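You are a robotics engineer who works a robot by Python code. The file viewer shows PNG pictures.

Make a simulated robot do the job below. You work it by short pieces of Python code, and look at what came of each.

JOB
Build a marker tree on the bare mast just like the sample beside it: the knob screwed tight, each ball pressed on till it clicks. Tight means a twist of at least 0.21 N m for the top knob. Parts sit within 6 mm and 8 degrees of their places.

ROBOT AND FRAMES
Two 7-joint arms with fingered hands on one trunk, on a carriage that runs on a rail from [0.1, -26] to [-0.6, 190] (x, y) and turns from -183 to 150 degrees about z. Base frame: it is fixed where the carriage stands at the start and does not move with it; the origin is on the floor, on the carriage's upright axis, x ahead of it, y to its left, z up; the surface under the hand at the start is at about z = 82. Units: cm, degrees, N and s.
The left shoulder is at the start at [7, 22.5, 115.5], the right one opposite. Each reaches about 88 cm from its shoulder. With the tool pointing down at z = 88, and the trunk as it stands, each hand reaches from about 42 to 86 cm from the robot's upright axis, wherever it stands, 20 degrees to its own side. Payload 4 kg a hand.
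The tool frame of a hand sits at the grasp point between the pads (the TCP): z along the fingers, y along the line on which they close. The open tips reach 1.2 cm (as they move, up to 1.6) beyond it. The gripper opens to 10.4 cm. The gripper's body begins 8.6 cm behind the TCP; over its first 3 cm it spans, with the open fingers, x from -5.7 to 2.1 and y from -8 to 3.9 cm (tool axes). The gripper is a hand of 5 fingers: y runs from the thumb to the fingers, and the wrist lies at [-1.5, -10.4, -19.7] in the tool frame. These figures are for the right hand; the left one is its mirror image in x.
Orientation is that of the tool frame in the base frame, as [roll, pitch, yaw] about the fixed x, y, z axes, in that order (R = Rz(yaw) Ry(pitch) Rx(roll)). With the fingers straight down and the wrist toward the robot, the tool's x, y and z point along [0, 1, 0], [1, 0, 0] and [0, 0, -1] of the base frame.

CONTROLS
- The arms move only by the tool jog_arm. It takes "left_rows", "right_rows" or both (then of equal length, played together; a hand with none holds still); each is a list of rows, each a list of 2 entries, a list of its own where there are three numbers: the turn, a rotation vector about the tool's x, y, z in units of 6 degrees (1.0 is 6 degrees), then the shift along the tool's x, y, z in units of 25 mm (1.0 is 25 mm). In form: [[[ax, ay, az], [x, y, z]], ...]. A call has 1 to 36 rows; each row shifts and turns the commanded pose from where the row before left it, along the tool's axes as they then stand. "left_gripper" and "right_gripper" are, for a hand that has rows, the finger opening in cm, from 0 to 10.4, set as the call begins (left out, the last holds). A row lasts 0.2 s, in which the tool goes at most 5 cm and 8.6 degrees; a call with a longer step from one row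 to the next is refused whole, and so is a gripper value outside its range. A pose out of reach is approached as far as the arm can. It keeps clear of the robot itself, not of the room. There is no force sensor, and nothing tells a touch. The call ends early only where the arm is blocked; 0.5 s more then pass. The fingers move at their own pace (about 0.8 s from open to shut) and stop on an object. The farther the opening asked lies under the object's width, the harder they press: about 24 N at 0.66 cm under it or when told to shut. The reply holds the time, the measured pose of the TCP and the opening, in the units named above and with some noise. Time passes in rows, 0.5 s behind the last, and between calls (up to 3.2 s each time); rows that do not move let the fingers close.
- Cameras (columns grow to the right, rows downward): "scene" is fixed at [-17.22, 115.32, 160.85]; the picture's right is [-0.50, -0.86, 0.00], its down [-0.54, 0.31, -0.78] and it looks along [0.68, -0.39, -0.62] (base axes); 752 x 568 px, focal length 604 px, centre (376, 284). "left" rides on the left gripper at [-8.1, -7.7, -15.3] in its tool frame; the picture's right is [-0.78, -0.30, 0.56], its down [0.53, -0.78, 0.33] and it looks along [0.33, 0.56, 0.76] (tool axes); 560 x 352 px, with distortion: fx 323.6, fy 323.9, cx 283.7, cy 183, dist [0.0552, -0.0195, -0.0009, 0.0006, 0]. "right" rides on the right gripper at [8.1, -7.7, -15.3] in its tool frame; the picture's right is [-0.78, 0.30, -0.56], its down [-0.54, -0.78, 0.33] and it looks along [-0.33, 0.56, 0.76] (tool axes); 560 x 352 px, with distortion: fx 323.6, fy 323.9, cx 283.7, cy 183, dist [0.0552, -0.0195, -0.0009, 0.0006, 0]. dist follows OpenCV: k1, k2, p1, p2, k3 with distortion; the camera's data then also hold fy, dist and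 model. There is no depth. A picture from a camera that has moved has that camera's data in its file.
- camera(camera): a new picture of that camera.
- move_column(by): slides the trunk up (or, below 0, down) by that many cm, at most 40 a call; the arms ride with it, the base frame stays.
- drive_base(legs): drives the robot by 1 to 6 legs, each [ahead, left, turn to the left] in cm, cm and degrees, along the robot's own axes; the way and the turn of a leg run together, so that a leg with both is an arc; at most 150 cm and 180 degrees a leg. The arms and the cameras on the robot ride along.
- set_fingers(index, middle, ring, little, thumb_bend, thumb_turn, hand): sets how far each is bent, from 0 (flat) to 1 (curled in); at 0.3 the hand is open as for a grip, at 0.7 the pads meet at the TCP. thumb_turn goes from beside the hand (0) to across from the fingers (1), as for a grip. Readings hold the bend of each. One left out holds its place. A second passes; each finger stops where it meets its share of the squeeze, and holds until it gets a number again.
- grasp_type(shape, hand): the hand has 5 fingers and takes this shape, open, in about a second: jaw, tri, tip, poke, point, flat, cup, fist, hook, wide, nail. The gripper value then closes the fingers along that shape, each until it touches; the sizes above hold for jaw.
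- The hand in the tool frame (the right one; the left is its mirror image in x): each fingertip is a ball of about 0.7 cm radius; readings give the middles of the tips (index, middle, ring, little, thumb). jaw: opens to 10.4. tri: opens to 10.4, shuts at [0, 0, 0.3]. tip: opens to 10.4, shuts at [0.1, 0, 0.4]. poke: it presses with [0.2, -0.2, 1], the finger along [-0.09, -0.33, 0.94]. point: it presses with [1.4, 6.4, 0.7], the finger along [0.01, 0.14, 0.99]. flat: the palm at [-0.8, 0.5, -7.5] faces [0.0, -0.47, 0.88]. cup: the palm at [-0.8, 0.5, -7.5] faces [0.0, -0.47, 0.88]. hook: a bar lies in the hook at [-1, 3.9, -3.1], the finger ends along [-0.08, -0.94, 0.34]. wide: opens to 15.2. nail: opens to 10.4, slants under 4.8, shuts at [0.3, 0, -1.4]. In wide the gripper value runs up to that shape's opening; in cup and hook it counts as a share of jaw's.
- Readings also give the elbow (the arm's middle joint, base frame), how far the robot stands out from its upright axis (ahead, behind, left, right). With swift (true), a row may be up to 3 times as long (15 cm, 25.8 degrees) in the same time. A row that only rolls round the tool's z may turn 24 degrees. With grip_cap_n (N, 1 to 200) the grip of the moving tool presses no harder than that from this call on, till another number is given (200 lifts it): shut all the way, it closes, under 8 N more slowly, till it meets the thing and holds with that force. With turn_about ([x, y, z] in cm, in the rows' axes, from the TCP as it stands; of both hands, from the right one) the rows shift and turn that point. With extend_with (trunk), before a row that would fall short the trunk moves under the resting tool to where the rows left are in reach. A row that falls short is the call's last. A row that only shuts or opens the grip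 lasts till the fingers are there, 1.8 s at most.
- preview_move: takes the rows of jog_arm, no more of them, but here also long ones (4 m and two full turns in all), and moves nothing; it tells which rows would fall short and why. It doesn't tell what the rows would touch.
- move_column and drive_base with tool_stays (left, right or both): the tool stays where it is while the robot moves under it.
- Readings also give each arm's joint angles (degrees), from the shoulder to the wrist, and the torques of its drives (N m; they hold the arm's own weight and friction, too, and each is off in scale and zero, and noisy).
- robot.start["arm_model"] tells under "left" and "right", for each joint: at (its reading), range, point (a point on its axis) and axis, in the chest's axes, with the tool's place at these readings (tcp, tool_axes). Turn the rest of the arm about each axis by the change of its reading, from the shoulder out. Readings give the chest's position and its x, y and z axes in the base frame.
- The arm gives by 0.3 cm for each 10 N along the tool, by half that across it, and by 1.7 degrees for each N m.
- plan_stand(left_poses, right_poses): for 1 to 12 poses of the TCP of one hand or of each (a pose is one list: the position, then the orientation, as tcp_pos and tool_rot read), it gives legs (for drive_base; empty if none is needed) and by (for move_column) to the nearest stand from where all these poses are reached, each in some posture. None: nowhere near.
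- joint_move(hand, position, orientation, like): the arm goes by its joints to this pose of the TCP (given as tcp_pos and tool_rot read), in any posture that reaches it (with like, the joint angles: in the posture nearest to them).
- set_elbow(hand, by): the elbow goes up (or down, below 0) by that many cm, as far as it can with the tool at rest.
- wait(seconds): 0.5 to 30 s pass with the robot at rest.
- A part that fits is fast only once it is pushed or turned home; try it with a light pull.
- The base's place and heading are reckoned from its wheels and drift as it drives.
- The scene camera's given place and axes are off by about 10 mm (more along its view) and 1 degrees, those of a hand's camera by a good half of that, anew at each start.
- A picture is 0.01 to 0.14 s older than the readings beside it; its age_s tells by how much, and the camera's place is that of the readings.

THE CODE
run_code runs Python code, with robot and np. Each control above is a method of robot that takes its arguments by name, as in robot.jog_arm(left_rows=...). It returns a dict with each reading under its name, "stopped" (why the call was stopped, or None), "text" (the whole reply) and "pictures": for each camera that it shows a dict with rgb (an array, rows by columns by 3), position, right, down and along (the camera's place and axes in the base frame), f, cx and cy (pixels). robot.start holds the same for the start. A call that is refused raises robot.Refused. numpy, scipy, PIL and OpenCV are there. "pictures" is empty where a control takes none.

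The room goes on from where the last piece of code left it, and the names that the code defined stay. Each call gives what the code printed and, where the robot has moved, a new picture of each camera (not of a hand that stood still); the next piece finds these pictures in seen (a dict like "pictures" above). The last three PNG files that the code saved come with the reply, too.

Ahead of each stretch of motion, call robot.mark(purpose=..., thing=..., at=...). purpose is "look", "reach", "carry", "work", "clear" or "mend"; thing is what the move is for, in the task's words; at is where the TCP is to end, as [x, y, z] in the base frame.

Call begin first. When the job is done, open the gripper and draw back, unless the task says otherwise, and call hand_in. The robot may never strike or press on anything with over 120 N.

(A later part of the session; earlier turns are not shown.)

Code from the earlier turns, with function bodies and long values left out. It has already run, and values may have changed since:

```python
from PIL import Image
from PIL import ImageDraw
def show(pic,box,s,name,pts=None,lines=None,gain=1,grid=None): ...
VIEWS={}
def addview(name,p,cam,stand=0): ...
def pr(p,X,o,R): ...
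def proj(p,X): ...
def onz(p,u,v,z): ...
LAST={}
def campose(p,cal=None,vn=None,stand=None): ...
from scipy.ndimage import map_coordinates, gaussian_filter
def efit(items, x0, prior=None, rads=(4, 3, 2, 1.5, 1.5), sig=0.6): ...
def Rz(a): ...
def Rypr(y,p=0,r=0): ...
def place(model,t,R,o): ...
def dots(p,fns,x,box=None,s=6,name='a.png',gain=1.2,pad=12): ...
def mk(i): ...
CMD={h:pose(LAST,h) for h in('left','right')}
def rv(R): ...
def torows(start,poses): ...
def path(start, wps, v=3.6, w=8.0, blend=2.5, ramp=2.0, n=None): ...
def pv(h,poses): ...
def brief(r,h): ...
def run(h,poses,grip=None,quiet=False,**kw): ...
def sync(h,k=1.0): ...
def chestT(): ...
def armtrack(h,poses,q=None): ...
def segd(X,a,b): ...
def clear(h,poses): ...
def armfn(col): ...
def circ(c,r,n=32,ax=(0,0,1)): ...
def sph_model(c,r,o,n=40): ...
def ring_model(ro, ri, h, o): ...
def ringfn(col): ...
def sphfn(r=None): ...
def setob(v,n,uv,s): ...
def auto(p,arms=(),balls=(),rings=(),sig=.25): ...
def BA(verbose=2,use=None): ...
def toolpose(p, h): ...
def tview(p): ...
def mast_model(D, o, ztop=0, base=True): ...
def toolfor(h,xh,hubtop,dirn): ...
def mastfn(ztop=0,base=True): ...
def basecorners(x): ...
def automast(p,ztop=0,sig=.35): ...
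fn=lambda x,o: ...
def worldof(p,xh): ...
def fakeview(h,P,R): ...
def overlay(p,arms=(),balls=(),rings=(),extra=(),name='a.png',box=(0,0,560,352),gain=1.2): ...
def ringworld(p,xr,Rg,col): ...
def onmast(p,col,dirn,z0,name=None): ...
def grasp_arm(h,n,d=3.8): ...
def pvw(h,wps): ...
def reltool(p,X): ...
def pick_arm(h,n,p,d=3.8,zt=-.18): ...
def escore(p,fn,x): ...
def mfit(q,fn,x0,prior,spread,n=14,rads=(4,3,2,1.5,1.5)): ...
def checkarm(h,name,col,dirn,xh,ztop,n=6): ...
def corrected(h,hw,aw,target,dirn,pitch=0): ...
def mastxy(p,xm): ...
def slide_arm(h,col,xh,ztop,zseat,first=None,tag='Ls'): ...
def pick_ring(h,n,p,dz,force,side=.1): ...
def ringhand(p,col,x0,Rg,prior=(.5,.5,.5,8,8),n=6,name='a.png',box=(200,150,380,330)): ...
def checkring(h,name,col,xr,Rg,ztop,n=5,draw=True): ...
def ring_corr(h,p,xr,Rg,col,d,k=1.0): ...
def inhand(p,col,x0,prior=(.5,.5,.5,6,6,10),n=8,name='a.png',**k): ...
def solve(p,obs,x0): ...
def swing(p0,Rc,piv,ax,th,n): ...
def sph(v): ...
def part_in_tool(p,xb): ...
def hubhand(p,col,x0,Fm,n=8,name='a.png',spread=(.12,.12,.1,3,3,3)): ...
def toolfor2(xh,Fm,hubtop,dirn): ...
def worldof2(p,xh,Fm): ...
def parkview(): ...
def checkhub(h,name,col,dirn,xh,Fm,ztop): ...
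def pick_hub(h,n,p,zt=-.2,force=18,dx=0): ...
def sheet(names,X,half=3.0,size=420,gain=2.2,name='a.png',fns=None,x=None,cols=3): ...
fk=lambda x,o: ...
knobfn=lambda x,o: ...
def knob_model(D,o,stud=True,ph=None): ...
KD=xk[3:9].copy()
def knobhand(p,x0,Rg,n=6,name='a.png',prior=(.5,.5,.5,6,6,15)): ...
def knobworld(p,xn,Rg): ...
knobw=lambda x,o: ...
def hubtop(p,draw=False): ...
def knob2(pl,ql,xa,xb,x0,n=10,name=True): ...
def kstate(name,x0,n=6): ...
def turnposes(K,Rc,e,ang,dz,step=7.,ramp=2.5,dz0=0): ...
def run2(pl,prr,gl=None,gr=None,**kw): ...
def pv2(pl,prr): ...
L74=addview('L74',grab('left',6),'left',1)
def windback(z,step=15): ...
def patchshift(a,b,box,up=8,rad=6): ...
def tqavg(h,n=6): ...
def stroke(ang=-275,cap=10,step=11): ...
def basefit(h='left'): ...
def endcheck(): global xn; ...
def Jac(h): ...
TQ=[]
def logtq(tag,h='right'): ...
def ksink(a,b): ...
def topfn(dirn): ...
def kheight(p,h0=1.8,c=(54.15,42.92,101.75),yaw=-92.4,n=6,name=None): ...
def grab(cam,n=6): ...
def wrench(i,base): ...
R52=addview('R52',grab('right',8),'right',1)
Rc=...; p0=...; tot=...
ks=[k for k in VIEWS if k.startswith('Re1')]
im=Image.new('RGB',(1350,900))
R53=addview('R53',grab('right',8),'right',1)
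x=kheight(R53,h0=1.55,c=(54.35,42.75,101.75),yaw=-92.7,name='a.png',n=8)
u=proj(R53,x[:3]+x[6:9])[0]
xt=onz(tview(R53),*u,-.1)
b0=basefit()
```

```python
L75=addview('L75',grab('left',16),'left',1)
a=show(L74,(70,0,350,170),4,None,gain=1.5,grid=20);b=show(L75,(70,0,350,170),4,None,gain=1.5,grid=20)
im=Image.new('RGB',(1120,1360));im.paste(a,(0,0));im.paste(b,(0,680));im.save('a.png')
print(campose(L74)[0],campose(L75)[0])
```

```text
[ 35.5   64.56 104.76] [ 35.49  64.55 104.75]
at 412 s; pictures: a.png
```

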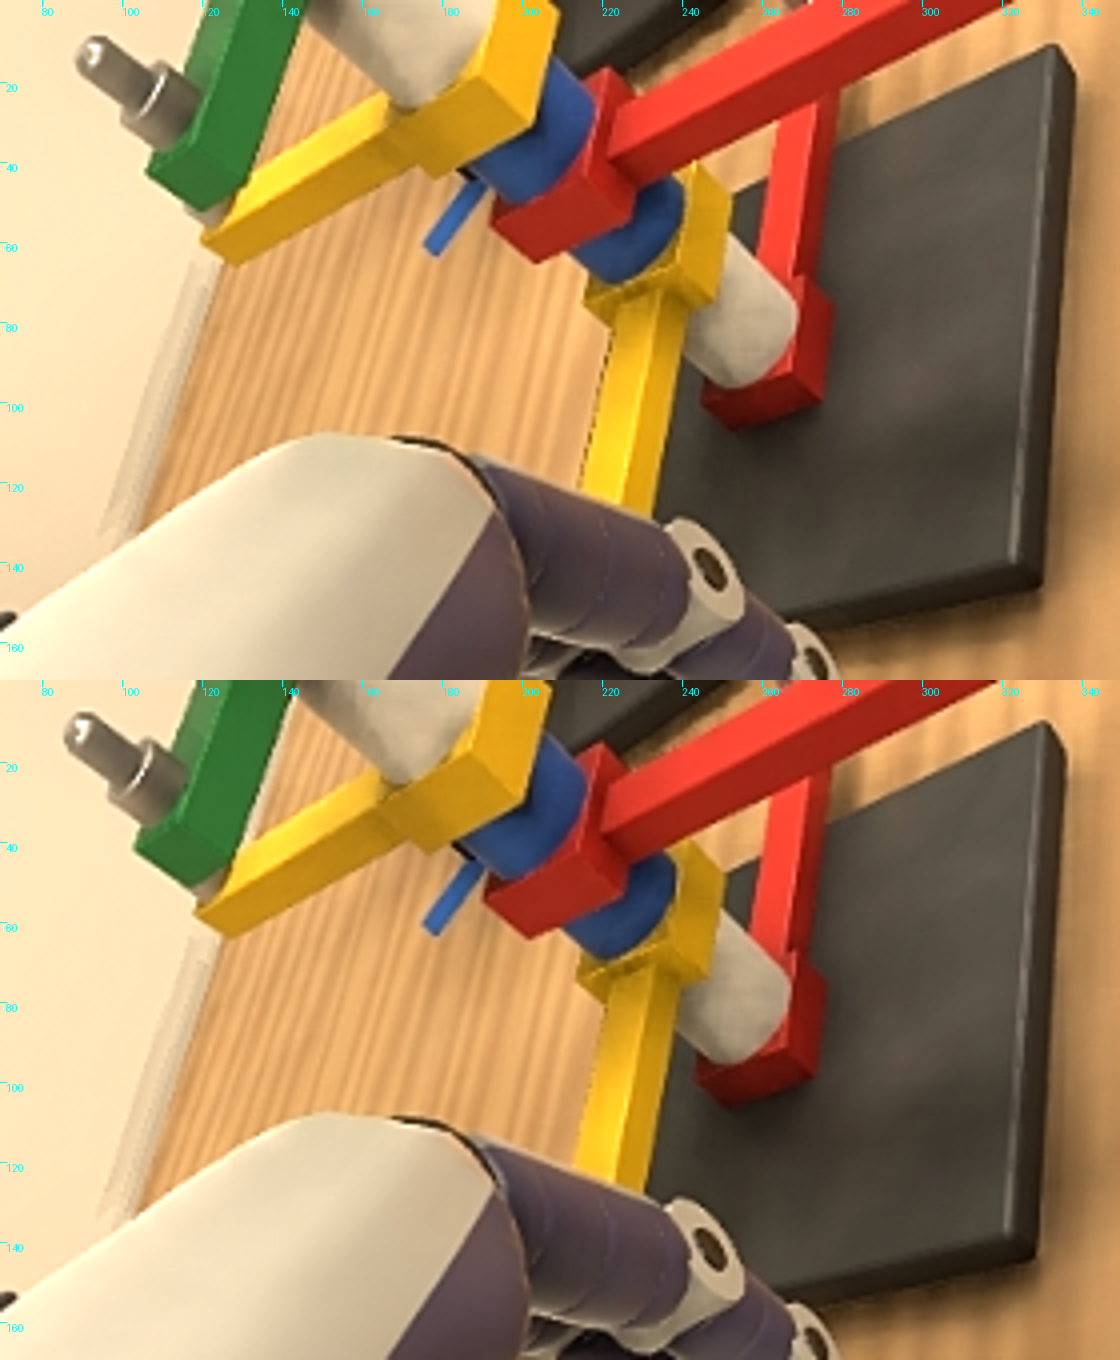

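```python
a,b=L74,L75
PT=[('c1',(322,8,342,28),(46.3,35.7,83.2),0,1),('c2',(314,132,334,152),(47,50.6,83.2),0,1),('red1',(243,88,280,108),(53,44,84.3),1/12,0),('yel1',(236,40,256,78),(52.6,43,88.7),4/12,0),('red2',(190,46,228,68),(53.5,44.4,91.5),6/12,0),('yel2',(180,10,210,40),(53,44.4,94.3),8/12,0),('gr1',(88,8,130,54),(54.4,48.4,99),11/12,0),('tape',(172,48,186,66),None,0,0),('tab',(360,60,420,140),None,0,0)]
rows=[];obs=[]
for n,bx,X,f,_ in PT:
    s,sc=patchshift(a,b,bx,rad=6);print(n,s,sc)
    if X is None:continue
    X=np.array(X);u0=proj(a,X)[0];J=np.array([(proj(a,X+.05*e)[0]-u0)/.05 for e in np.eye(3)]).T
    r=X[:2]-[54.1,42.8];rows.append(np.c_[J[:,0],J[:,1],J[:,:2]@np.array([-r[1],r[0]])*np.pi/180,-J[:,2]*f]);obs.append(s)
s0=patchshift(a,b,(360,60,420,140),rad=6)[0]
A=np.concatenate(rows);y=np.concatenate([o-s0 for o in obs]);t=np.linalg.lstsq(A,y,rcond=None)[0];print(t,np.round(A@t-y,2),np.sqrt(np.diag(np.linalg.inv(A.T@A)))*.3)
```

```text
c1 [-2.38 -0.62] 0.987
c2 [-1.62 -1.75] 0.98
red1 [-1.5 -1. ] 0.989
yel1 [-1.88 -0.88] 0.972
red2 [-1.62 -1.  ] 0.978
yel2 [-2.12 -1.  ] 0.991
gr1 [-3.   -0.88] 0.989
tape [-0.12 -0.12] 0.997
tab [0.   2.25] 0.943
[ 0.25 -0.39  0.3  -0.13] [-0.13  1.04 -0.41  0.21 -0.12  0.72  0.02  0.42 -0.23  0.2   0.06 -0.1   0.97 -1.39] [0.02 0.02 0.14 0.02]
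at 412 s; pictures: none, as the robot has not moved
```

```python
s0=np.array([-.12,-.12]);y=np.concatenate([o-s0 for o in obs]);t=np.linalg.lstsq(A,y,rcond=None)[0];print(t,np.round(A@t-y,2));print(np.round(A,2))
```

```text
[ 0.21 -0.13  0.37 -0.1 ] [-0.01  0.33 -0.07  0.24 -0.12  0.32 -0.01  0.15 -0.32  0.13 -0.06 -0.01  0.58 -0.7 ]
[[ -9.12  -0.18  -1.11   0.  ]
 [  4.58   7.36  -0.43   0.  ]
 [-10.5   -0.29   1.47   0.  ]
 [  2.66  10.27  -1.64   0.  ]
 [ -7.95  -0.89   0.18   0.49]
 [  3.07   8.2   -0.22   0.47]
 [ -8.38  -1.28   0.06   2.41]
 [  4.11   8.67  -0.24   2.42]
 [ -8.42  -1.8    0.25   4.36]
 [  4.5    9.3   -0.22   4.01]
 [ -8.78  -2.3    0.29   6.87]
 [  5.53   9.84  -0.34   6.47]
 [ -8.52  -4.34   0.81  14.53]
 [  6.59  11.92  -0.58  10.8 ]]
at 412 s; pictures: none, as the robot has not moved
```

```python
n=len(TQ);print([t[0] for t in TQ[-8:]])
wrench(n-2,[n-1]);wrench(n-2,[2,9]);wrench(2,[n-1]);wrench(9,[n-1])
print(np.round(TQ[-1][3],3))
wrench(14,[17]);wrench(10,[18]);wrench(13,[17])
```

```text
['open', 'grip', '28', '53', '78', '103', '128', 'open']
128 F [-2.7 -8.5  2.8] M [-0.08  0.06 -0.44] sd Mz 0.11
128 F [ -4.7 -14.5   3.4] M [-0.03 -0.03 -0.39] sd Mz 0.11
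170 F [ 2.1  5.2 -0.6] M [-0.07  0.08 -0.07] sd Mz 0.11
170 F [ 2.   6.9 -0.7] M [-0.06  0.1  -0.06] sd Mz 0.11
[[ 0.13 -0.01  0.1  -0.31 -0.17  0.07  0.02]
 [ 0.   -0.3   0.25  0.21  0.08  0.21  0.03]
 [ 0.47 -0.    0.36 -0.14 -0.1   0.02  0.01]
 [ 0.    0.6   0.52 -0.19  0.51  0.74  0.57]
 [-1.    0.   -0.76  0.35  0.84 -0.3  -0.19]
 [ 0.   -0.8   0.39  0.92 -0.21  0.6  -0.8 ]]
282 F [ 4.8 -3.8  1.7] M [ 0.04 -0.12 -0.11] sd Mz 0.11
195 F [ 3.1  4.4 -0.8] M [-0.05  0.04 -0.05] sd Mz 0.11
270 F [0.8 0.5 0.9] M [-0.04 -0.1  -0.3 ] sd Mz 0.11
at 412 s; pictures: none, as the robot has not moved
```

```python
run('right',[CMD['right']],grip=0,grip_cap_n=18);logtq('grip');ib=len(TQ)-1
def look(tag):
    p=addview('Rt%d'%len(VIEWS),grab('right',6),'right',1);x=kheight(p,h0=1.55,c=(54.38,42.8,101.75),yaw=-94,n=6);return p
pa=look('g')
p0,Rc=CMD['right']
run('right',turnposes(p0,Rc,np.zeros(3),-15,0,step=4,ramp=1));logtq('15');wrench(len(TQ)-1,[ib-1,ib]);pb=look('15');basefit()
im=Image.new('RGB',(1350,450))
for i,pp in enumerate([R53,pa,pb]):
    a=show(pp,(254,216,324,286),450/70,None,gain=2.8);im.paste(a,(450*(i%3),450*(i//3)))
im.save('a.png')
```

```text
right t 414.0 stopped None pos [ 54.36  42.6  103.17] err [ 0.04 -0.09 -0.13] roterr [-0.06  0.13 -0.1 ] open 2.34
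  tips [[0.84, 1.76, 0.44], [-0.84, 1.72, 0.42], [-2.54, -0.68, -5.98], [-3.62, -0.75, -6.58], [0.07, -1.86, 0.28]] bend [0.62, 0.63, 0.98, 0.99, 0.61, 1.0]
  q [127.2, 49.5, -122.2, 117.1, 72.1, -72.6, 86.9] tq [12.62, -4.46, 7.75, -1.87, -0.65, 0.31, -0.04] elbow [26.13, 18.85, 129.25] chest [-0.23, 65.81, 115.62]
grip tq [12.62 -4.46  7.75 -1.87 -0.65  0.31 -0.04] dz-axis [-0.   -0.8   0.39  0.92 -0.21  0.6  -0.8 ] roterr [-0.06  0.13 -0.1 ]
Rt194 [ 54.39  42.86 101.78 -93.64   1.06   0.08  -0.     0.01   1.54  23.47] 62 h top3 [np.float64(1.54), np.float64(1.54), np.float64(1.71)]
right t 415.4 stopped None pos [ 54.38  42.63 103.2 ] err [ 0.06 -0.06 -0.1 ] roterr [0.14 0.03 0.3 ] open 2.08
  tips [[0.86, 1.68, 0.36], [-0.9, 1.55, 0.29], [-2.53, -0.46, -6.48], [-3.67, -0.55, -7.17], [-0.25, -1.79, 0.17]] bend [0.63, 0.64, 1.0, 1.0, 0.62, 1.0]
  q [127.6, 44.2, -122.9, 115.1, 74.6, -80.1, 101.4] tq [13.05, -4.18, 7.54, -3.17, -0.82, -0.16, 0.0] elbow [27.79, 20.66, 130.54] chest [-0.27, 65.81, 115.49]
15 tq [13.05 -4.18  7.54 -3.17 -0.82 -0.16  0.  ] dz-axis [-0.   -0.79  0.44  0.9  -0.25  0.59 -0.8 ] roterr [0.14 0.03 0.3 ]
15 F [ 0.5 -1.4  1.7] M [-0.02  0.09 -0.11] sd Mz 0.11
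Rt195 [ 54.24  42.85 101.82 -94.     0.96  -0.14   0.     0.01   1.53   9.86] 57 h top3 [np.float64(1.53), np.float64(1.55), np.float64(1.66)]
base [54.38 42.61 83.55 -1.57]
at 415 s; pictures: scene, right, a.png
```

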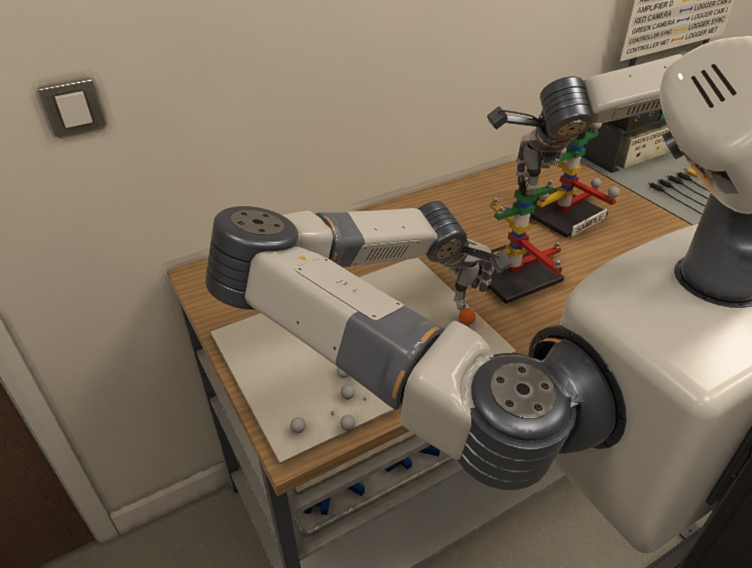

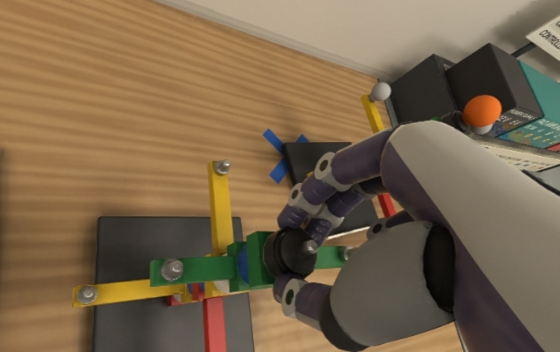

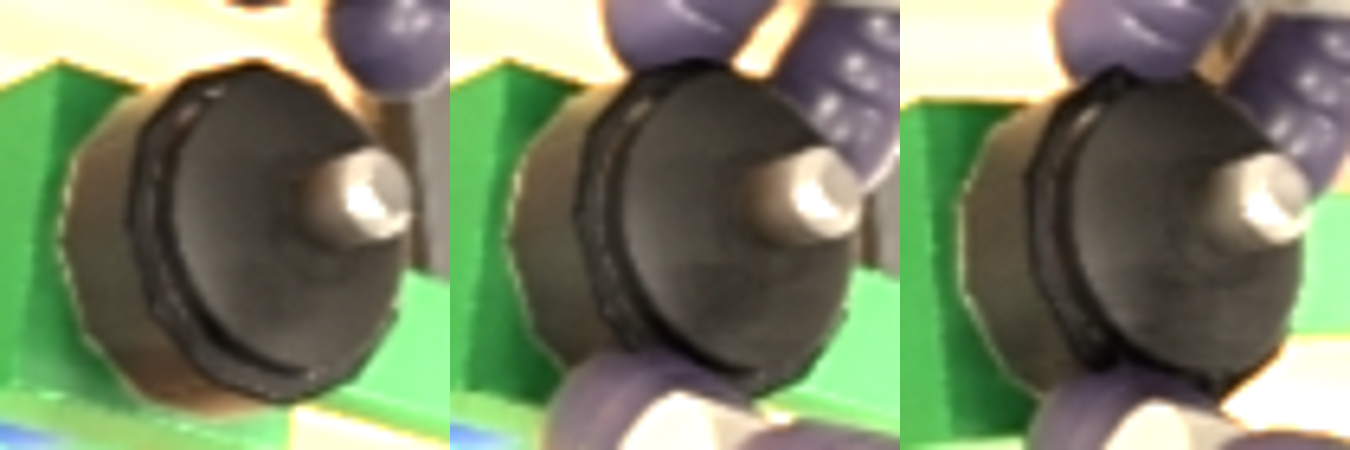

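```python
def kphase(p,draw=False):
    # work in the tool frame; fit circle first, then the 12th harmonic of the lower rim
    q=tview(p);Rg=np.diag([1,-1,-1.])
    fn=lambda x,o: place(lambda ol:knob_model(KD,ol),x[:3],Rg,o)
    best=None
    for dx in (-.25,0,.25):
        for dy in (-.15,.15):
            x=efit([(q,fn)],np.r_[dx+.1,dy-.1,-.3],prior=[.5,.5,.15],rads=(3,2,1.5));s=escore(q,fn,x)
            if best is None or s>best[0]:best=(s,x)
    x=best[1];o,R=campose(q);ol=(o-x[:3])@Rg;a0=np.arctan2(ol[1],ol[0])
    an=a0+np.radians(np.arange(-70,52,1.5));N=np.c_[np.cos(an),np.sin(an),0*an];T=np.c_[-N[:,1],N[:,0],0*an]
    P=(N*KD[0]-[0,0,KD[1]])@Rg.T+x[:3];uv=pr(q,P,o,R);t=pr(q,P+.05*T@Rg.T,o,R)-uv;t/=np.linalg.norm(t,axis=1)[:,None];n=np.c_[-t[:,1],t[:,0]]
    out=pr(q,P+.05*N@Rg.T,o,R)-uv;n*=np.sign((n*out).sum(1))[:,None]
    # edge between green hub and dark knob: use green excess
    g=np.array(p['rgb'],float);ge=(g[...,1]-.5*(g[...,0]+g[...,2]))/(g.sum(2)/3+10)
    s=np.arange(-3,3.01,.25);X=uv[:,None]+s[None,:,None]*n[:,None];pf=map_coordinates(ge,[X[...,1],X[...,0]],order=1)
    lo=pf[:,:4].mean(1);hi=pf[:,-4:].mean(1);ok=(hi-lo)>.2;off=3-((pf-lo[:,None])/(hi-lo+1e-6)[:,None]).clip(-.2,1.2).mean(1)*6
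    a=an-a0;A=np.c_[np.ones_like(a),a,a*a,a**3,np.cos(12*an),np.sin(12*an)][ok]
    if ok.sum()<30:return None
    c=np.linalg.lstsq(A,off[ok],rcond=None)[0];vert=np.degrees(np.arctan2(c[5],c[4]))/12
    Aw=reltool(p,np.zeros(3))[1]@Rg;yaw=np.degrees(np.arctan2(Aw[1,0],Aw[0,0]))
    return vert%30,(vert+yaw)%30,np.hypot(c[4],c[5]),np.std(A@c-off[ok]),ok.sum(),yaw-90
for n in ['R41','R42','R43','R44','Re156','Re158','Re160','Re161','Re162','Re163','Re164','Re167','Re168','Re169','Re170','Re171','Re172','Re173','Re174','Re175','R51','Re178','Re179','Re180','Re181','Re182','Re183','Re184','R52','Re186','Re187','Re188','Re189','Re190','Re191','R53','Rt194','Rt195']:
    r=kphase(VIEWS[n]);print(n,None if r is None else 'hand %.1f world %.1f amp %.2f res %.2f n %d psi %.0f'%r)
```

```text
R41 hand 19.3 world 21.1 amp 0.12 res 0.15 n 79 psi -208
R42 hand 20.3 world 22.2 amp 0.12 res 0.13 n 68 psi -208
R43 hand 22.6 world 19.6 amp 0.21 res 0.16 n 65 psi -123
R44 hand 19.0 world 20.9 amp 0.18 res 0.17 n 79 psi -208
Re156 hand 24.4 world 21.2 amp 0.15 res 0.16 n 68 psi -123
Re158 hand 27.6 world 24.4 amp 0.09 res 0.10 n 72 psi -123
Re160 hand 21.8 world 23.4 amp 0.09 res 0.15 n 71 psi -208
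Re161 hand 0.3 world 2.2 amp 0.22 res 0.18 n 67 psi 32
Re162 hand 0.5 world 12.4 amp 0.19 res 0.06 n 72 psi -18
Re163 hand 29.6 world 21.7 amp 0.22 res 0.15 n 71 psi -68
Re164 hand 1.0 world 2.9 amp 0.21 res 0.14 n 71 psi -118
Re167 hand 28.2 world 0.2 amp 0.07 res 0.16 n 74 psi -208
Re168 hand 4.1 world 25.8 amp 0.13 res 0.08 n 74 psi 82
Re169 hand 2.6 world 4.6 amp 0.18 res 0.16 n 66 psi 32
Re170 hand 5.1 world 17.0 amp 0.17 res 0.11 n 74 psi -18
Re171 hand 28.9 world 16.0 amp 0.13 res 0.09 n 66 psi -43
Re172 hand 29.9 world 21.9 amp 0.10 res 0.20 n 73 psi -68
Re173 hand 7.8 world 5.0 amp 0.30 res 0.18 n 75 psi -93
Re174 hand 15.4 world 17.7 amp 0.07 res 0.23 n 80 psi -118
Re175 None
R51 hand 28.4 world 17.7 amp 0.21 res 0.19 n 78 psi -41
Re178 hand 29.8 world 18.9 amp 0.09 res 0.14 n 67 psi -41
Re179 hand 6.9 world 15.9 amp 0.25 res 0.15 n 64 psi -51
Re180 hand 5.2 world 6.2 amp 0.13 res 0.14 n 66 psi -59
Re181 hand 1.6 world 24.7 amp 0.27 res 0.19 n 70 psi -67
Re182 hand 5.4 world 12.6 amp 0.25 res 0.22 n 73 psi -83
Re183 hand 5.4 world 26.5 amp 0.11 res 0.16 n 73 psi -99
Re184 hand 3.8 world 9.1 amp 0.27 res 0.21 n 70 psi -115
R52 hand 21.1 world 11.2 amp 0.14 res 0.11 n 82 psi -250
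Re186 hand 21.0 world 10.9 amp 0.11 res 0.08 n 68 psi -250
Re187 hand 26.6 world 18.9 amp 0.22 res 0.11 n 73 psi 82
Re188 hand 19.7 world 17.1 amp 0.17 res 0.14 n 68 psi 57
Re189 hand 26.5 world 28.8 amp 0.26 res 0.19 n 65 psi 32
Re190 hand 1.7 world 8.9 amp 0.20 res 0.20 n 75 psi 7
Re191 None
R53 hand 26.9 world 8.7 amp 0.24 res 0.10 n 82 psi -18
Rt194 hand 28.2 world 10.0 amp 0.13 res 0.08 n 71 psi -18
Rt195 hand 11.5 world 8.7 amp 0.22 res 0.18 n 79 psi -33
at 415 s; pictures: none, as the robot has not moved
```

```python
p0,Rc=CMD['right']
run('right',turnposes(p0,Rc,np.zeros(3),-12,0,step=4,ramp=1));logtq('27');wrench(len(TQ)-1,[ib-1,ib]);wrench(len(TQ)-1,[10]);wrench(len(TQ)-1,[18,19])
pc=addview('Rt%d'%len(VIEWS),grab('right',8),'right',1);print(kphase(pc));basefit()
im=Image.new('RGB',(1350,450))
for i,pp in enumerate([pa,pb,pc]):
    a=show(pp,(254,216,324,286),450/70,None,gain=2.8);im.paste(a,(450*(i%3),450*(i//3)))
im.save('a.png')
```

```text
right t 416.6 stopped None pos [ 54.35  42.62 103.12] err [ 0.03 -0.07 -0.18] roterr [ 0.14 -0.14  0.3 ] open 1.99
  tips [[0.85, 1.62, 0.44], [-0.9, 1.55, 0.29], [-2.53, -0.46, -6.48], [-3.67, -0.55, -7.17], [-0.47, -1.76, 0.14]] bend [0.63, 0.63, 1.0, 1.0, 0.62, 1.0]
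  q [126.6, 40.3, -122.3, 112.4, 77.7, -86.6, 111.9] tq [14.8, -3.26, 7.96, -3.63, -1.14, 0.06, 0.23] elbow [29.13, 22.53, 130.57] chest [-0.28, 65.79, 115.48]
27 tq [14.8  -3.26  7.96 -3.63 -1.14  0.06  0.23] dz-axis [-0.   -0.8   0.45  0.88 -0.27  0.56 -0.8 ] roterr [ 0.14 -0.14  0.3 ]
27 F [ 1.1 -1.3  4.2] M [ 0.1   0.04 -0.24] sd Mz 0.11
27 F [-1.4 -3.3  3. ] M [ 0.05 -0.03 -0.15] sd Mz 0.11
27 F [1.7 0.6 2.6] M [ 0.05  0.02 -0.22] sd Mz 0.11
(np.float64(22.136567617205497), np.float64(7.561865493648739), np.float64(0.23587732309163043), np.float64(0.11607437998621072), np.int64(76), np.float64(-44.574702123556754))
base [54.41 42.53 83.48 -1.77]
at 423 s; pictures: scene, right, a.png
```

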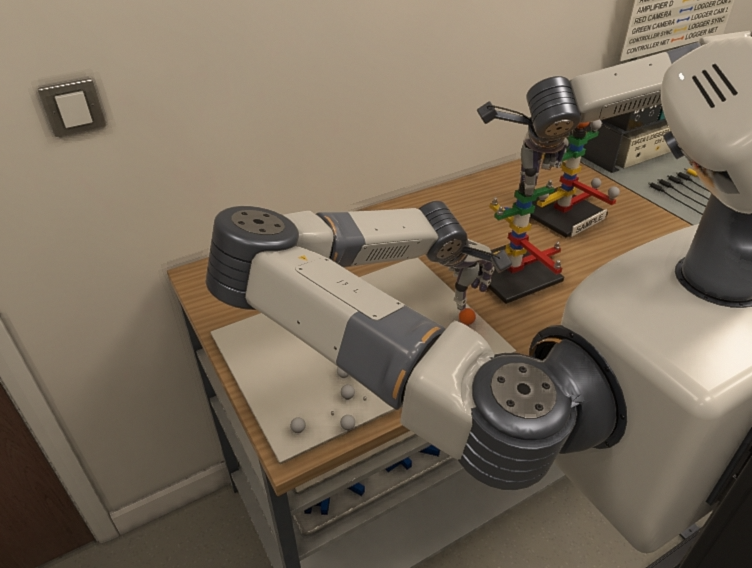

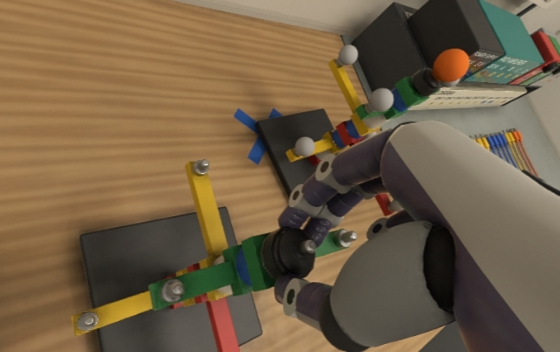

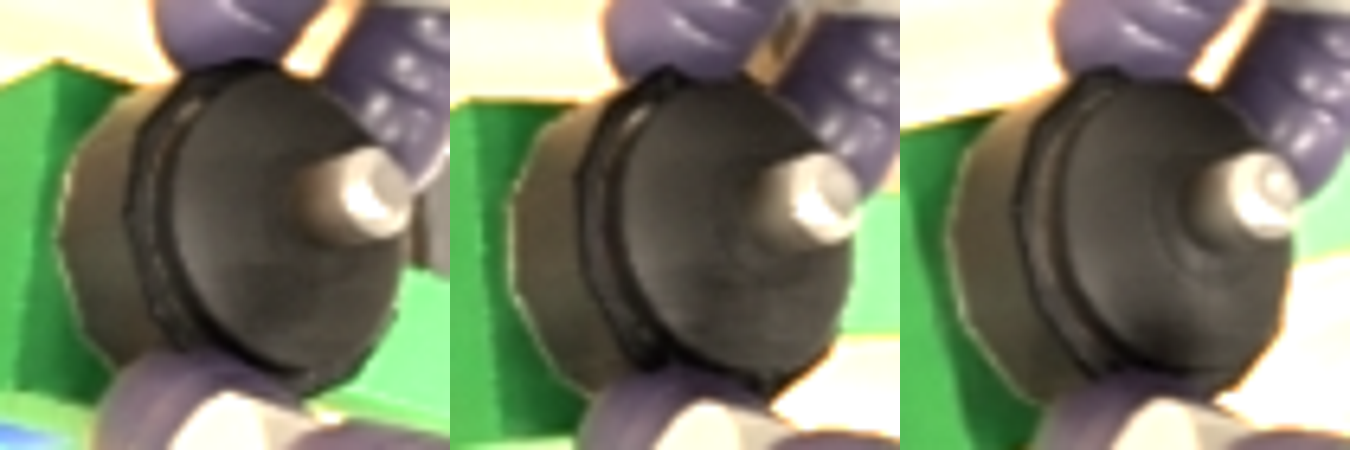

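```python
p0,Rc=CMD['right']
run('right',turnposes(p0,Rc,np.zeros(3),-15,0,step=4,ramp=1),grip_cap_n=200);logtq('42');wrench(len(TQ)-1,[21]);wrench(len(TQ)-1,[3,11,22])
pd=addview('Rt%d'%len(VIEWS),grab('right',8),'right',1);print(kphase(pd));basefit()
im=Image.new('RGB',(1350,450))
for i,pp in enumerate([pb,pc,pd]):
    a=show(pp,(254,216,324,286),450/70,None,gain=2.8);im.paste(a,(450*(i%3),450*(i//3)))
im.save('a.png')
```

```text
right t 424.2 stopped None pos [ 54.03  42.36 103.18] err [-0.29 -0.33 -0.12] roterr [-0.19  0.12  0.2 ] open 1.69
  tips [[0.88, 1.99, 0.35], [-1.01, 0.73, 0.0], [-2.53, -0.46, -6.48], [-3.67, -0.55, -7.17], [0.14, -1.46, 0.11]] bend [0.6, 0.71, 1.0, 1.0, 0.62, 1.0]
  q [125.7, 35.7, -122.6, 107.9, 83.6, -93.5, 123.7] tq [14.97, -4.34, 8.6, -4.82, -1.92, 1.29, 0.48] elbow [30.86, 24.74, 131.27] chest [-0.48, 65.64, 115.59]
42 tq [14.97 -4.34  8.6  -4.82 -1.92  1.29  0.48] dz-axis [-0.   -0.81  0.47  0.87 -0.29  0.5  -0.8 ] roterr [-0.19  0.12  0.2 ]
42 F [7.5 2.9 0.7] M [-0.   -0.03 -0.09] sd Mz 0.11
42 F [ 6.4  4.  -1.3] M [-0.05 -0.03 -0.14] sd Mz 0.11
None
base [53.99 43.06 83.56 -2.02]
at 424 s; pictures: scene, right, a.png
```

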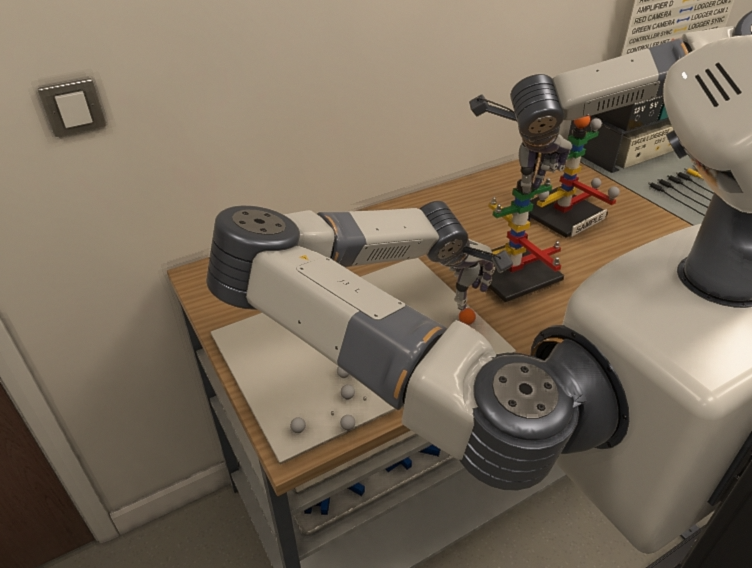

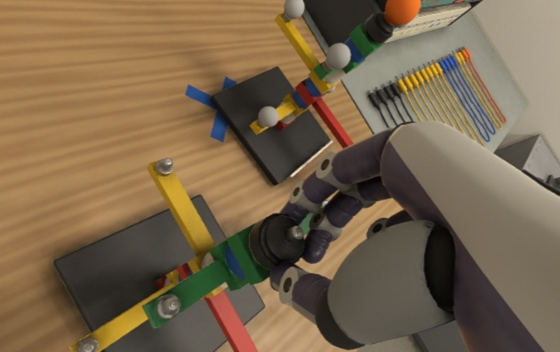

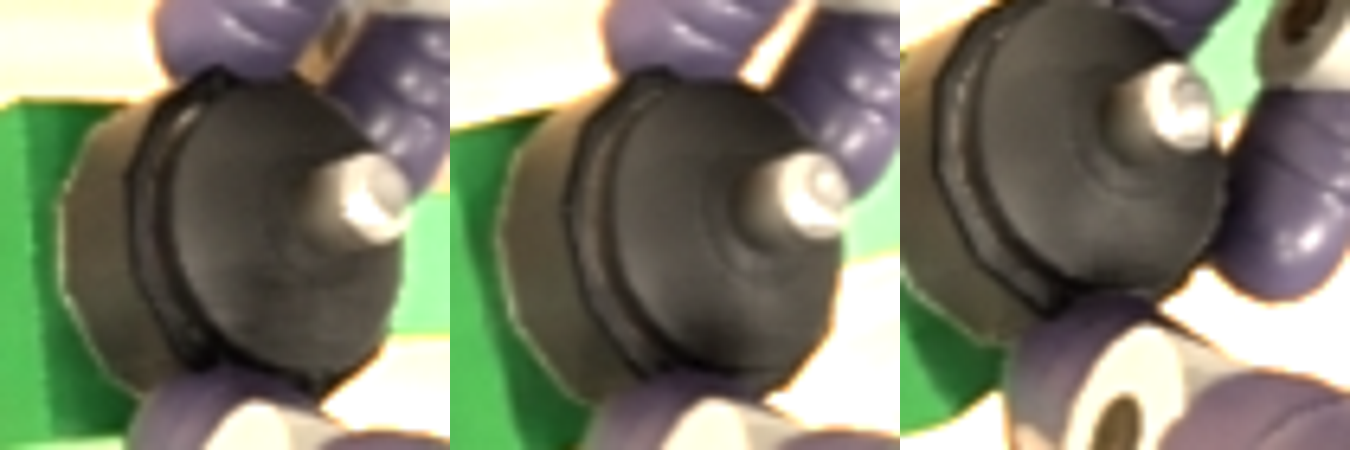

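```python
L76=addview('L76',grab('left',8),'left',1)
a=show(L75,(70,0,350,170),4,None,gain=1.5,grid=20);b=show(L76,(70,0,350,170),4,None,gain=1.5,grid=20)
im=Image.new('RGB',(1120,1360));im.paste(a,(0,0));im.paste(b,(0,680));im.save('a.png')
for n,bx,X,f,_ in PT: print(n,patchshift(L75,L76,(bx[0],max(bx[1],12),bx[2],bx[3]),rad=12))
```

```text
c1 (array([-2.75, -0.62]), 0.978)
c2 (array([-4.,  1.]), 0.958)
red1 (array([-2.88,  1.12]), 0.988)
yel1 (array([-4.  ,  1.38]), 0.958)
red2 (array([-4.12,  2.25]), 0.97)
yel2 (array([-6.  ,  2.62]), 0.991)
gr1 (array([-7.88,  4.38]), 0.953)
tape (array([-0.25,  1.  ]), 0.995)
tab (array([-1.25,  1.88]), 0.981)
at 424 s; pictures: a.png
```

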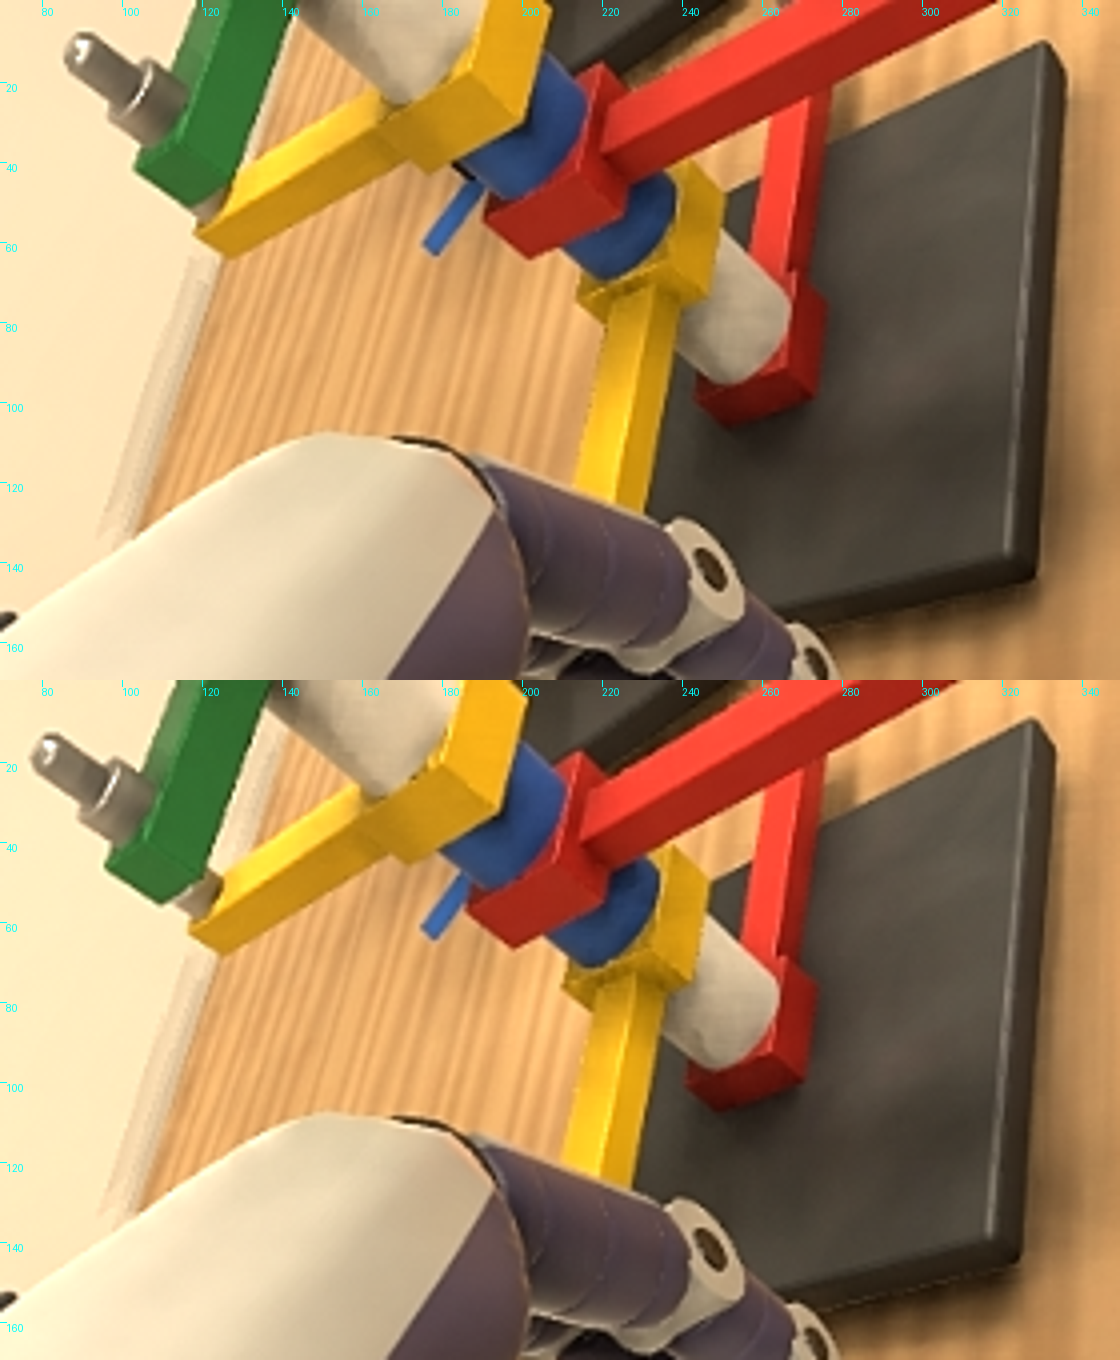

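```python
robot.mark(purpose='mend',thing='knob',at=list(np.round(CMD['right'][0],1)))
run('right',[CMD['right']]*3,grip_cap_n=4)
run('right',[CMD['right']],grip=4.2);logtq('open')
L77=addview('L77',grab('left',8),'left',1)
for n,bx,X,f,_ in PT: print(n,patchshift(L75,L77,(bx[0],max(bx[1],12),bx[2],bx[3]),rad=12))
b0=basefit()
R54=addview('R54',grab('right',8),'right',1)
x=kheight(R54,h0=1.55,c=(54.4,42.8,101.75),yaw=-94,name='a.png',n=8)
u=proj(R54,x[:3]+x[6:9])[0];xt=onz(tview(R54),*u,-.1);print(xt,kphase(R54))
```

```text
right t 425.4 stopped None pos [ 53.95  42.31 103.14] err [-0.37 -0.38 -0.16] roterr [-0.15  0.26 -0.1 ] open 2.15
  tips [[0.87, 1.85, 0.44], [-0.93, 1.07, 0.04], [-2.46, -0.34, -6.49], [-3.7, -0.6, -7.06], [-0.34, -1.96, 0.27]] bend [0.62, 0.69, 1.0, 1.0, 0.62, 1.0]
  q [125.6, 35.7, -122.6, 107.7, 83.7, -93.6, 123.8] tq [15.33, -4.64, 9.1, -4.7, -1.99, 1.36, 0.33] elbow [30.54, 25.02, 131.27] chest [-0.43, 65.65, 115.58]
right t 427.0 stopped None pos [ 54.43  42.55 103.28] err [ 0.11 -0.14 -0.02] roterr [-0.14  0.04  0.  ] open 4.29
  tips [[0.77, 2.72, 0.44], [-0.95, 2.82, 0.37], [-2.44, -0.69, -5.57], [-3.64, -0.76, -6.33], [-0.12, -2.9, 0.29]] bend [0.53, 0.54, 0.95, 0.97, 0.53, 1.0]
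  q [125.5, 35.3, -122.5, 107.2, 83.7, -93.4, 123.8] tq [14.44, -2.48, 6.62, -2.63, -0.62, -0.34, -0.06] elbow [30.91, 24.93, 131.5] chest [-0.22, 65.73, 115.61]
open tq [14.44 -2.48  6.62 -2.63 -0.62 -0.34 -0.06] dz-axis [ 0.   -0.81  0.47  0.87 -0.29  0.5  -0.8 ] roterr [-0.14  0.04  0.  ]
c1 (array([0.25, 0.62]), 0.989)
c2 (array([-0.75,  1.38]), 0.989)
red1 (array([-0.12,  0.5 ]), 0.991)
yel1 (array([-0.12,  0.5 ]), 0.983)
red2 (array([-0.25,  0.62]), 0.994)
yel2 (array([-0.25,  0.62]), 0.996)
gr1 (array([-0.62,  0.88]), 0.992)
tape (array([0., 0.]), 0.998)
tab (array([ 0.  , -0.12]), 0.991)
base [54.32 42.44 83.53 -1.97]
R54 [ 54.41  42.84 102.06 -95.93   1.49   0.75  -0.07  -0.     1.47  -5.07] 69 h top3 [np.float64(1.47), np.float64(1.49), np.float64(1.4)]
[ 0.1  -0.17 -0.1 ] (np.float64(8.000810444456853), np.float64(7.776420034823218), np.float64(0.10356318850495488), np.float64(0.2853042198828736), np.int64(76), np.float64(-60.22439040963364))
at 427 s; pictures: scene, right, a.png
```

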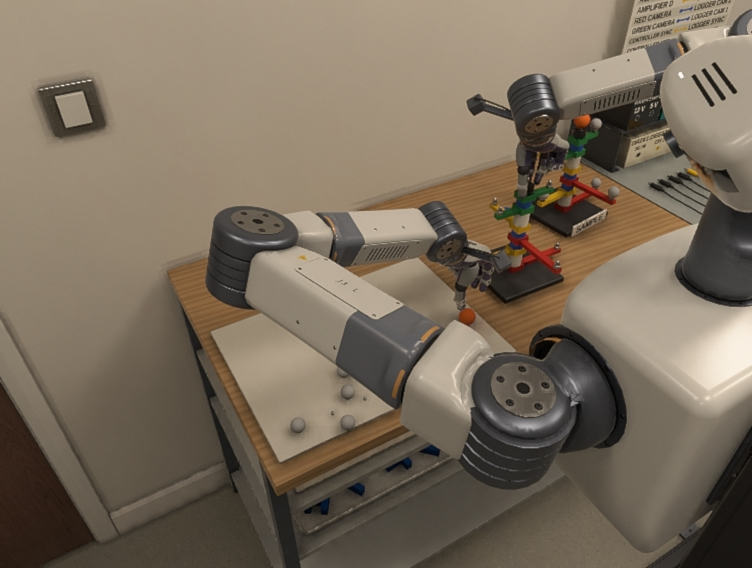

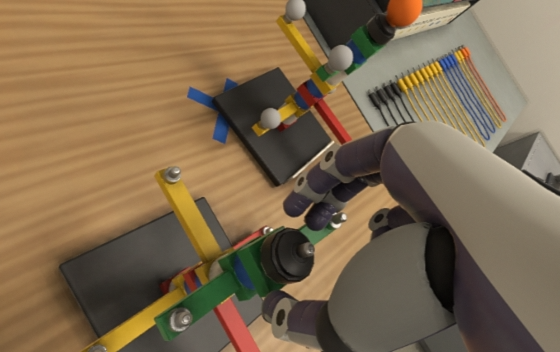

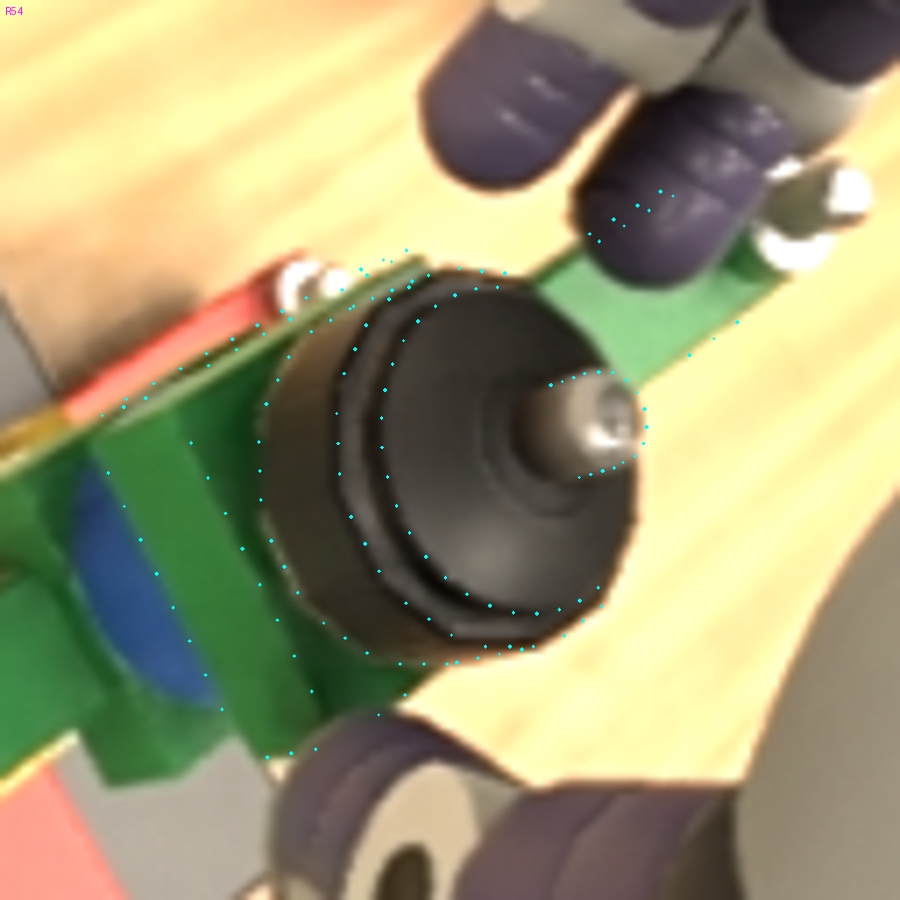

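```python
p0,Rc=CMD['right']
Pn=p0+Rc@[xt[0]+.08,xt[1]+.08,0];print(Pn)
robot.mark(purpose='work',thing='knob',at=list(np.round(Pn,1)))
run('right',path(CMD['right'],[(Pn,Rc,.12)]),quiet=True);logtq('open');ib=len(TQ)-1
run('right',[CMD['right']],grip=1.5,grip_cap_n=200);logtq('grip')
pa=addview('Rt%d'%len(VIEWS),grab('right',8),'right',1);print(kphase(pa))
ims=[pa]
for a in (20,15):
    p0,Rc=CMD['right']
    run('right',turnposes(p0,Rc,np.zeros(3),-a,0,step=4,ramp=1));logtq(str(a));wrench(len(TQ)-1,[3,11,22] if a==20 else [12,23,24])
    pd=addview('Rt%d'%len(VIEWS),grab('right',8),'right',1);print(kphase(pd));b=basefit();ims.append(pd)
    if np.linalg.norm(b[:2]-b0[:2])>.3: break
im=Image.new('RGB',(1350,450))
for i,pp in enumerate(ims):
    a=show(pp,(254,216,324,286),450/70,None,gain=2.8);im.paste(a,(450*(i%3),450*(i//3)))
im.save('a.png')
```

```text
[ 54.43  42.85 103.3 ]
open tq [13.83 -3.03  6.84 -2.76 -0.62 -0.39 -0.04] dz-axis [ 0.   -0.82  0.47  0.87 -0.29  0.5  -0.8 ] roterr [-0.14  0.04  0.  ]
right t 429.2 stopped None pos [ 54.62  42.67 103.23] err [ 0.19 -0.18 -0.07] roterr [-0.09 -0.05 -0.  ] open 1.98
  tips [[0.95, 1.65, 0.34], [-1.02, 1.6, 0.45], [-2.54, -0.8, -6.1], [-3.56, -0.7, -6.69], [-0.07, -1.95, 0.23]] bend [0.63, 0.63, 0.99, 1.0, 0.6, 1.0]
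  q [125.3, 35.0, -122.4, 106.9, 83.7, -93.4, 123.8] tq [14.71, -2.89, 6.61, -2.48, -0.44, -0.4, -0.06] elbow [30.93, 25.23, 131.12] chest [-0.2, 65.73, 115.61]
grip tq [14.71 -2.89  6.61 -2.48 -0.44 -0.4  -0.06] dz-axis [-0.   -0.82  0.47  0.87 -0.29  0.5  -0.8 ] roterr [-0.09 -0.05 -0.  ]
(np.float64(6.9875293901089455), np.float64(6.814888539374998), np.float64(0.15198893924718063), np.float64(0.13000952265910012), np.int64(59), np.float64(-60.17264085073395))
right t 430.9 stopped None pos [ 54.36  42.65 103.27] err [-0.07 -0.2  -0.03] roterr [0.08 0.12 0.2 ] open 1.86
  tips [[1.03, 1.61, 0.44], [-0.79, 1.59, 0.4], [-2.5, -0.37, -6.53], [-3.66, -0.7, -7.03], [-0.3, -1.93, 0.21]] bend [0.63, 0.63, 1.0, 1.0, 0.62, 1.0]
  q [123.7, 29.8, -122.8, 98.9, 92.7, -100.6, 137.8] tq [14.3, -2.85, 6.28, -3.17, -0.27, -0.39, 0.06] elbow [32.78, 27.97, 131.49] chest [-0.19, 65.8, 115.4]
20 tq [14.3  -2.85  6.28 -3.17 -0.27 -0.39  0.06] dz-axis [-0.   -0.83  0.48  0.85 -0.29  0.4  -0.8 ] roterr [0.08 0.12 0.2 ]
20 F [-3.  -0.4 -0.9] M [ 0.02  0.05 -0.13] sd Mz 0.11
(np.float64(2.129284948742486), np.float64(12.273703247176156), np.float64(0.18123869936920778), np.float64(0.19488605078607835), np.int64(78), np.float64(-79.85558170156634))
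base [54.3  42.43 83.55 -2.18]
right t 432.5 stopped None pos [ 54.31  42.75 103.3 ] err [-0.12 -0.1   0.  ] roterr [-0.21 -0.08  0.5 ] open 1.81
  tips [[0.91, 1.48, 0.37], [-0.79, 1.59, 0.4], [-2.5, -0.37, -6.53], [-3.66, -0.7, -7.03], [-0.53, -1.86, 0.23]] bend [0.63, 0.63, 1.0, 1.0, 0.62, 1.0]
  q [121.6, 26.9, -122.5, 92.5, 98.8, -105.8, 148.1] tq [15.65, -2.57, 6.89, -3.44, -0.43, 0.03, 0.29] elbow [33.79, 29.51, 131.02] chest [-0.24, 65.8, 115.4]
15 tq [15.65 -2.57  6.89 -3.44 -0.43  0.03  0.29] dz-axis [-0.   -0.85  0.47  0.85 -0.28  0.32 -0.8 ] roterr [-0.21 -0.08  0.5 ]
15 F [-0.3  3.2 -0.5] M [ 0.07 -0.03 -0.27] sd Mz 0.11
(np.float64(12.863218496660593), np.float64(8.236178367361793), np.float64(0.3612158606003304), np.float64(0.1891439762962229), np.int64(82), np.float64(-94.6270401292988))
base [54.3  42.43 83.55 -2.31]
at 432 s; pictures: scene, right, a.png
```

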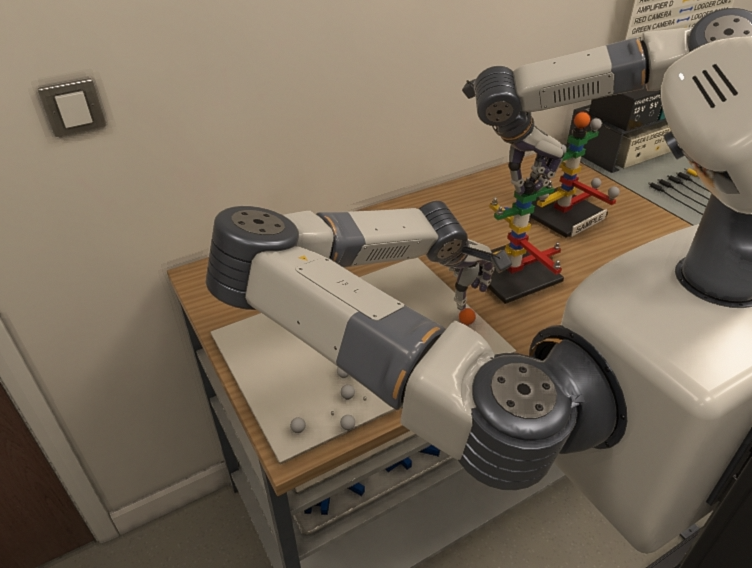

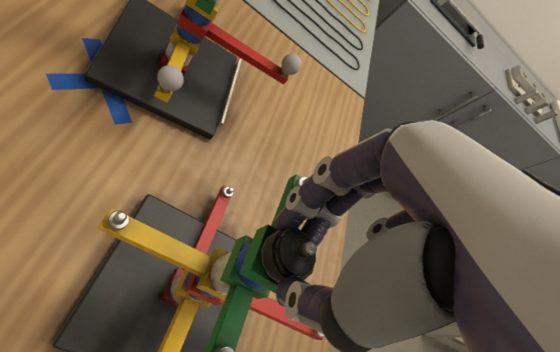

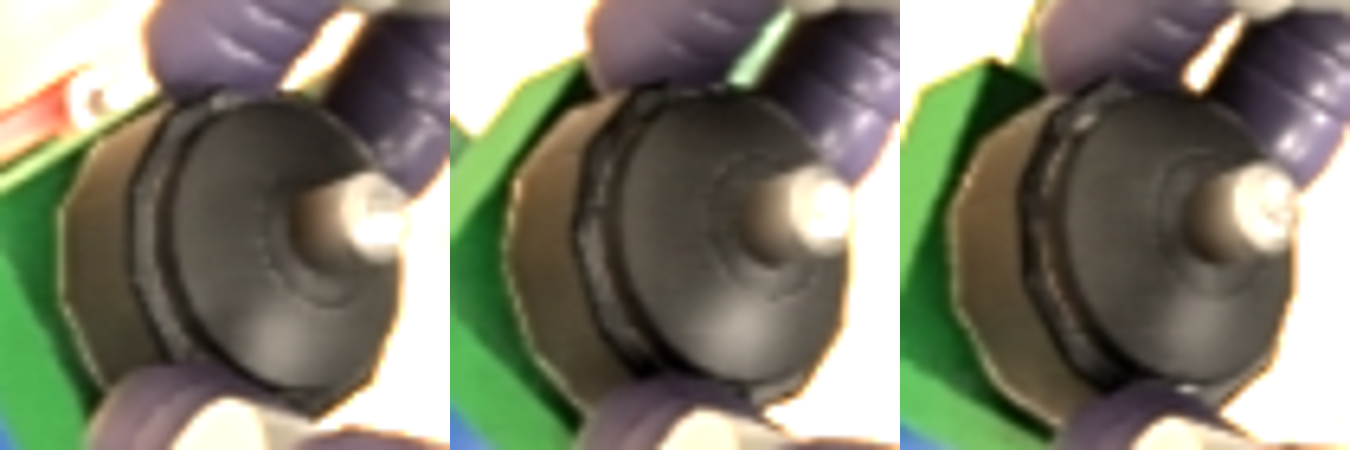

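```python
import inspect
S=grab('scene',4);show(S,(0,0,752,568),1.5,'s.png')
Rp=grab('right',4);show(Rp,(0,0,560,352),2,'r.png',gain=1.2)
Lp=grab('left',4);show(Lp,(0,0,560,352),2,'l.png',gain=1.2)
```

```text
at 432 s; pictures: s.png, r.png, l.png
```

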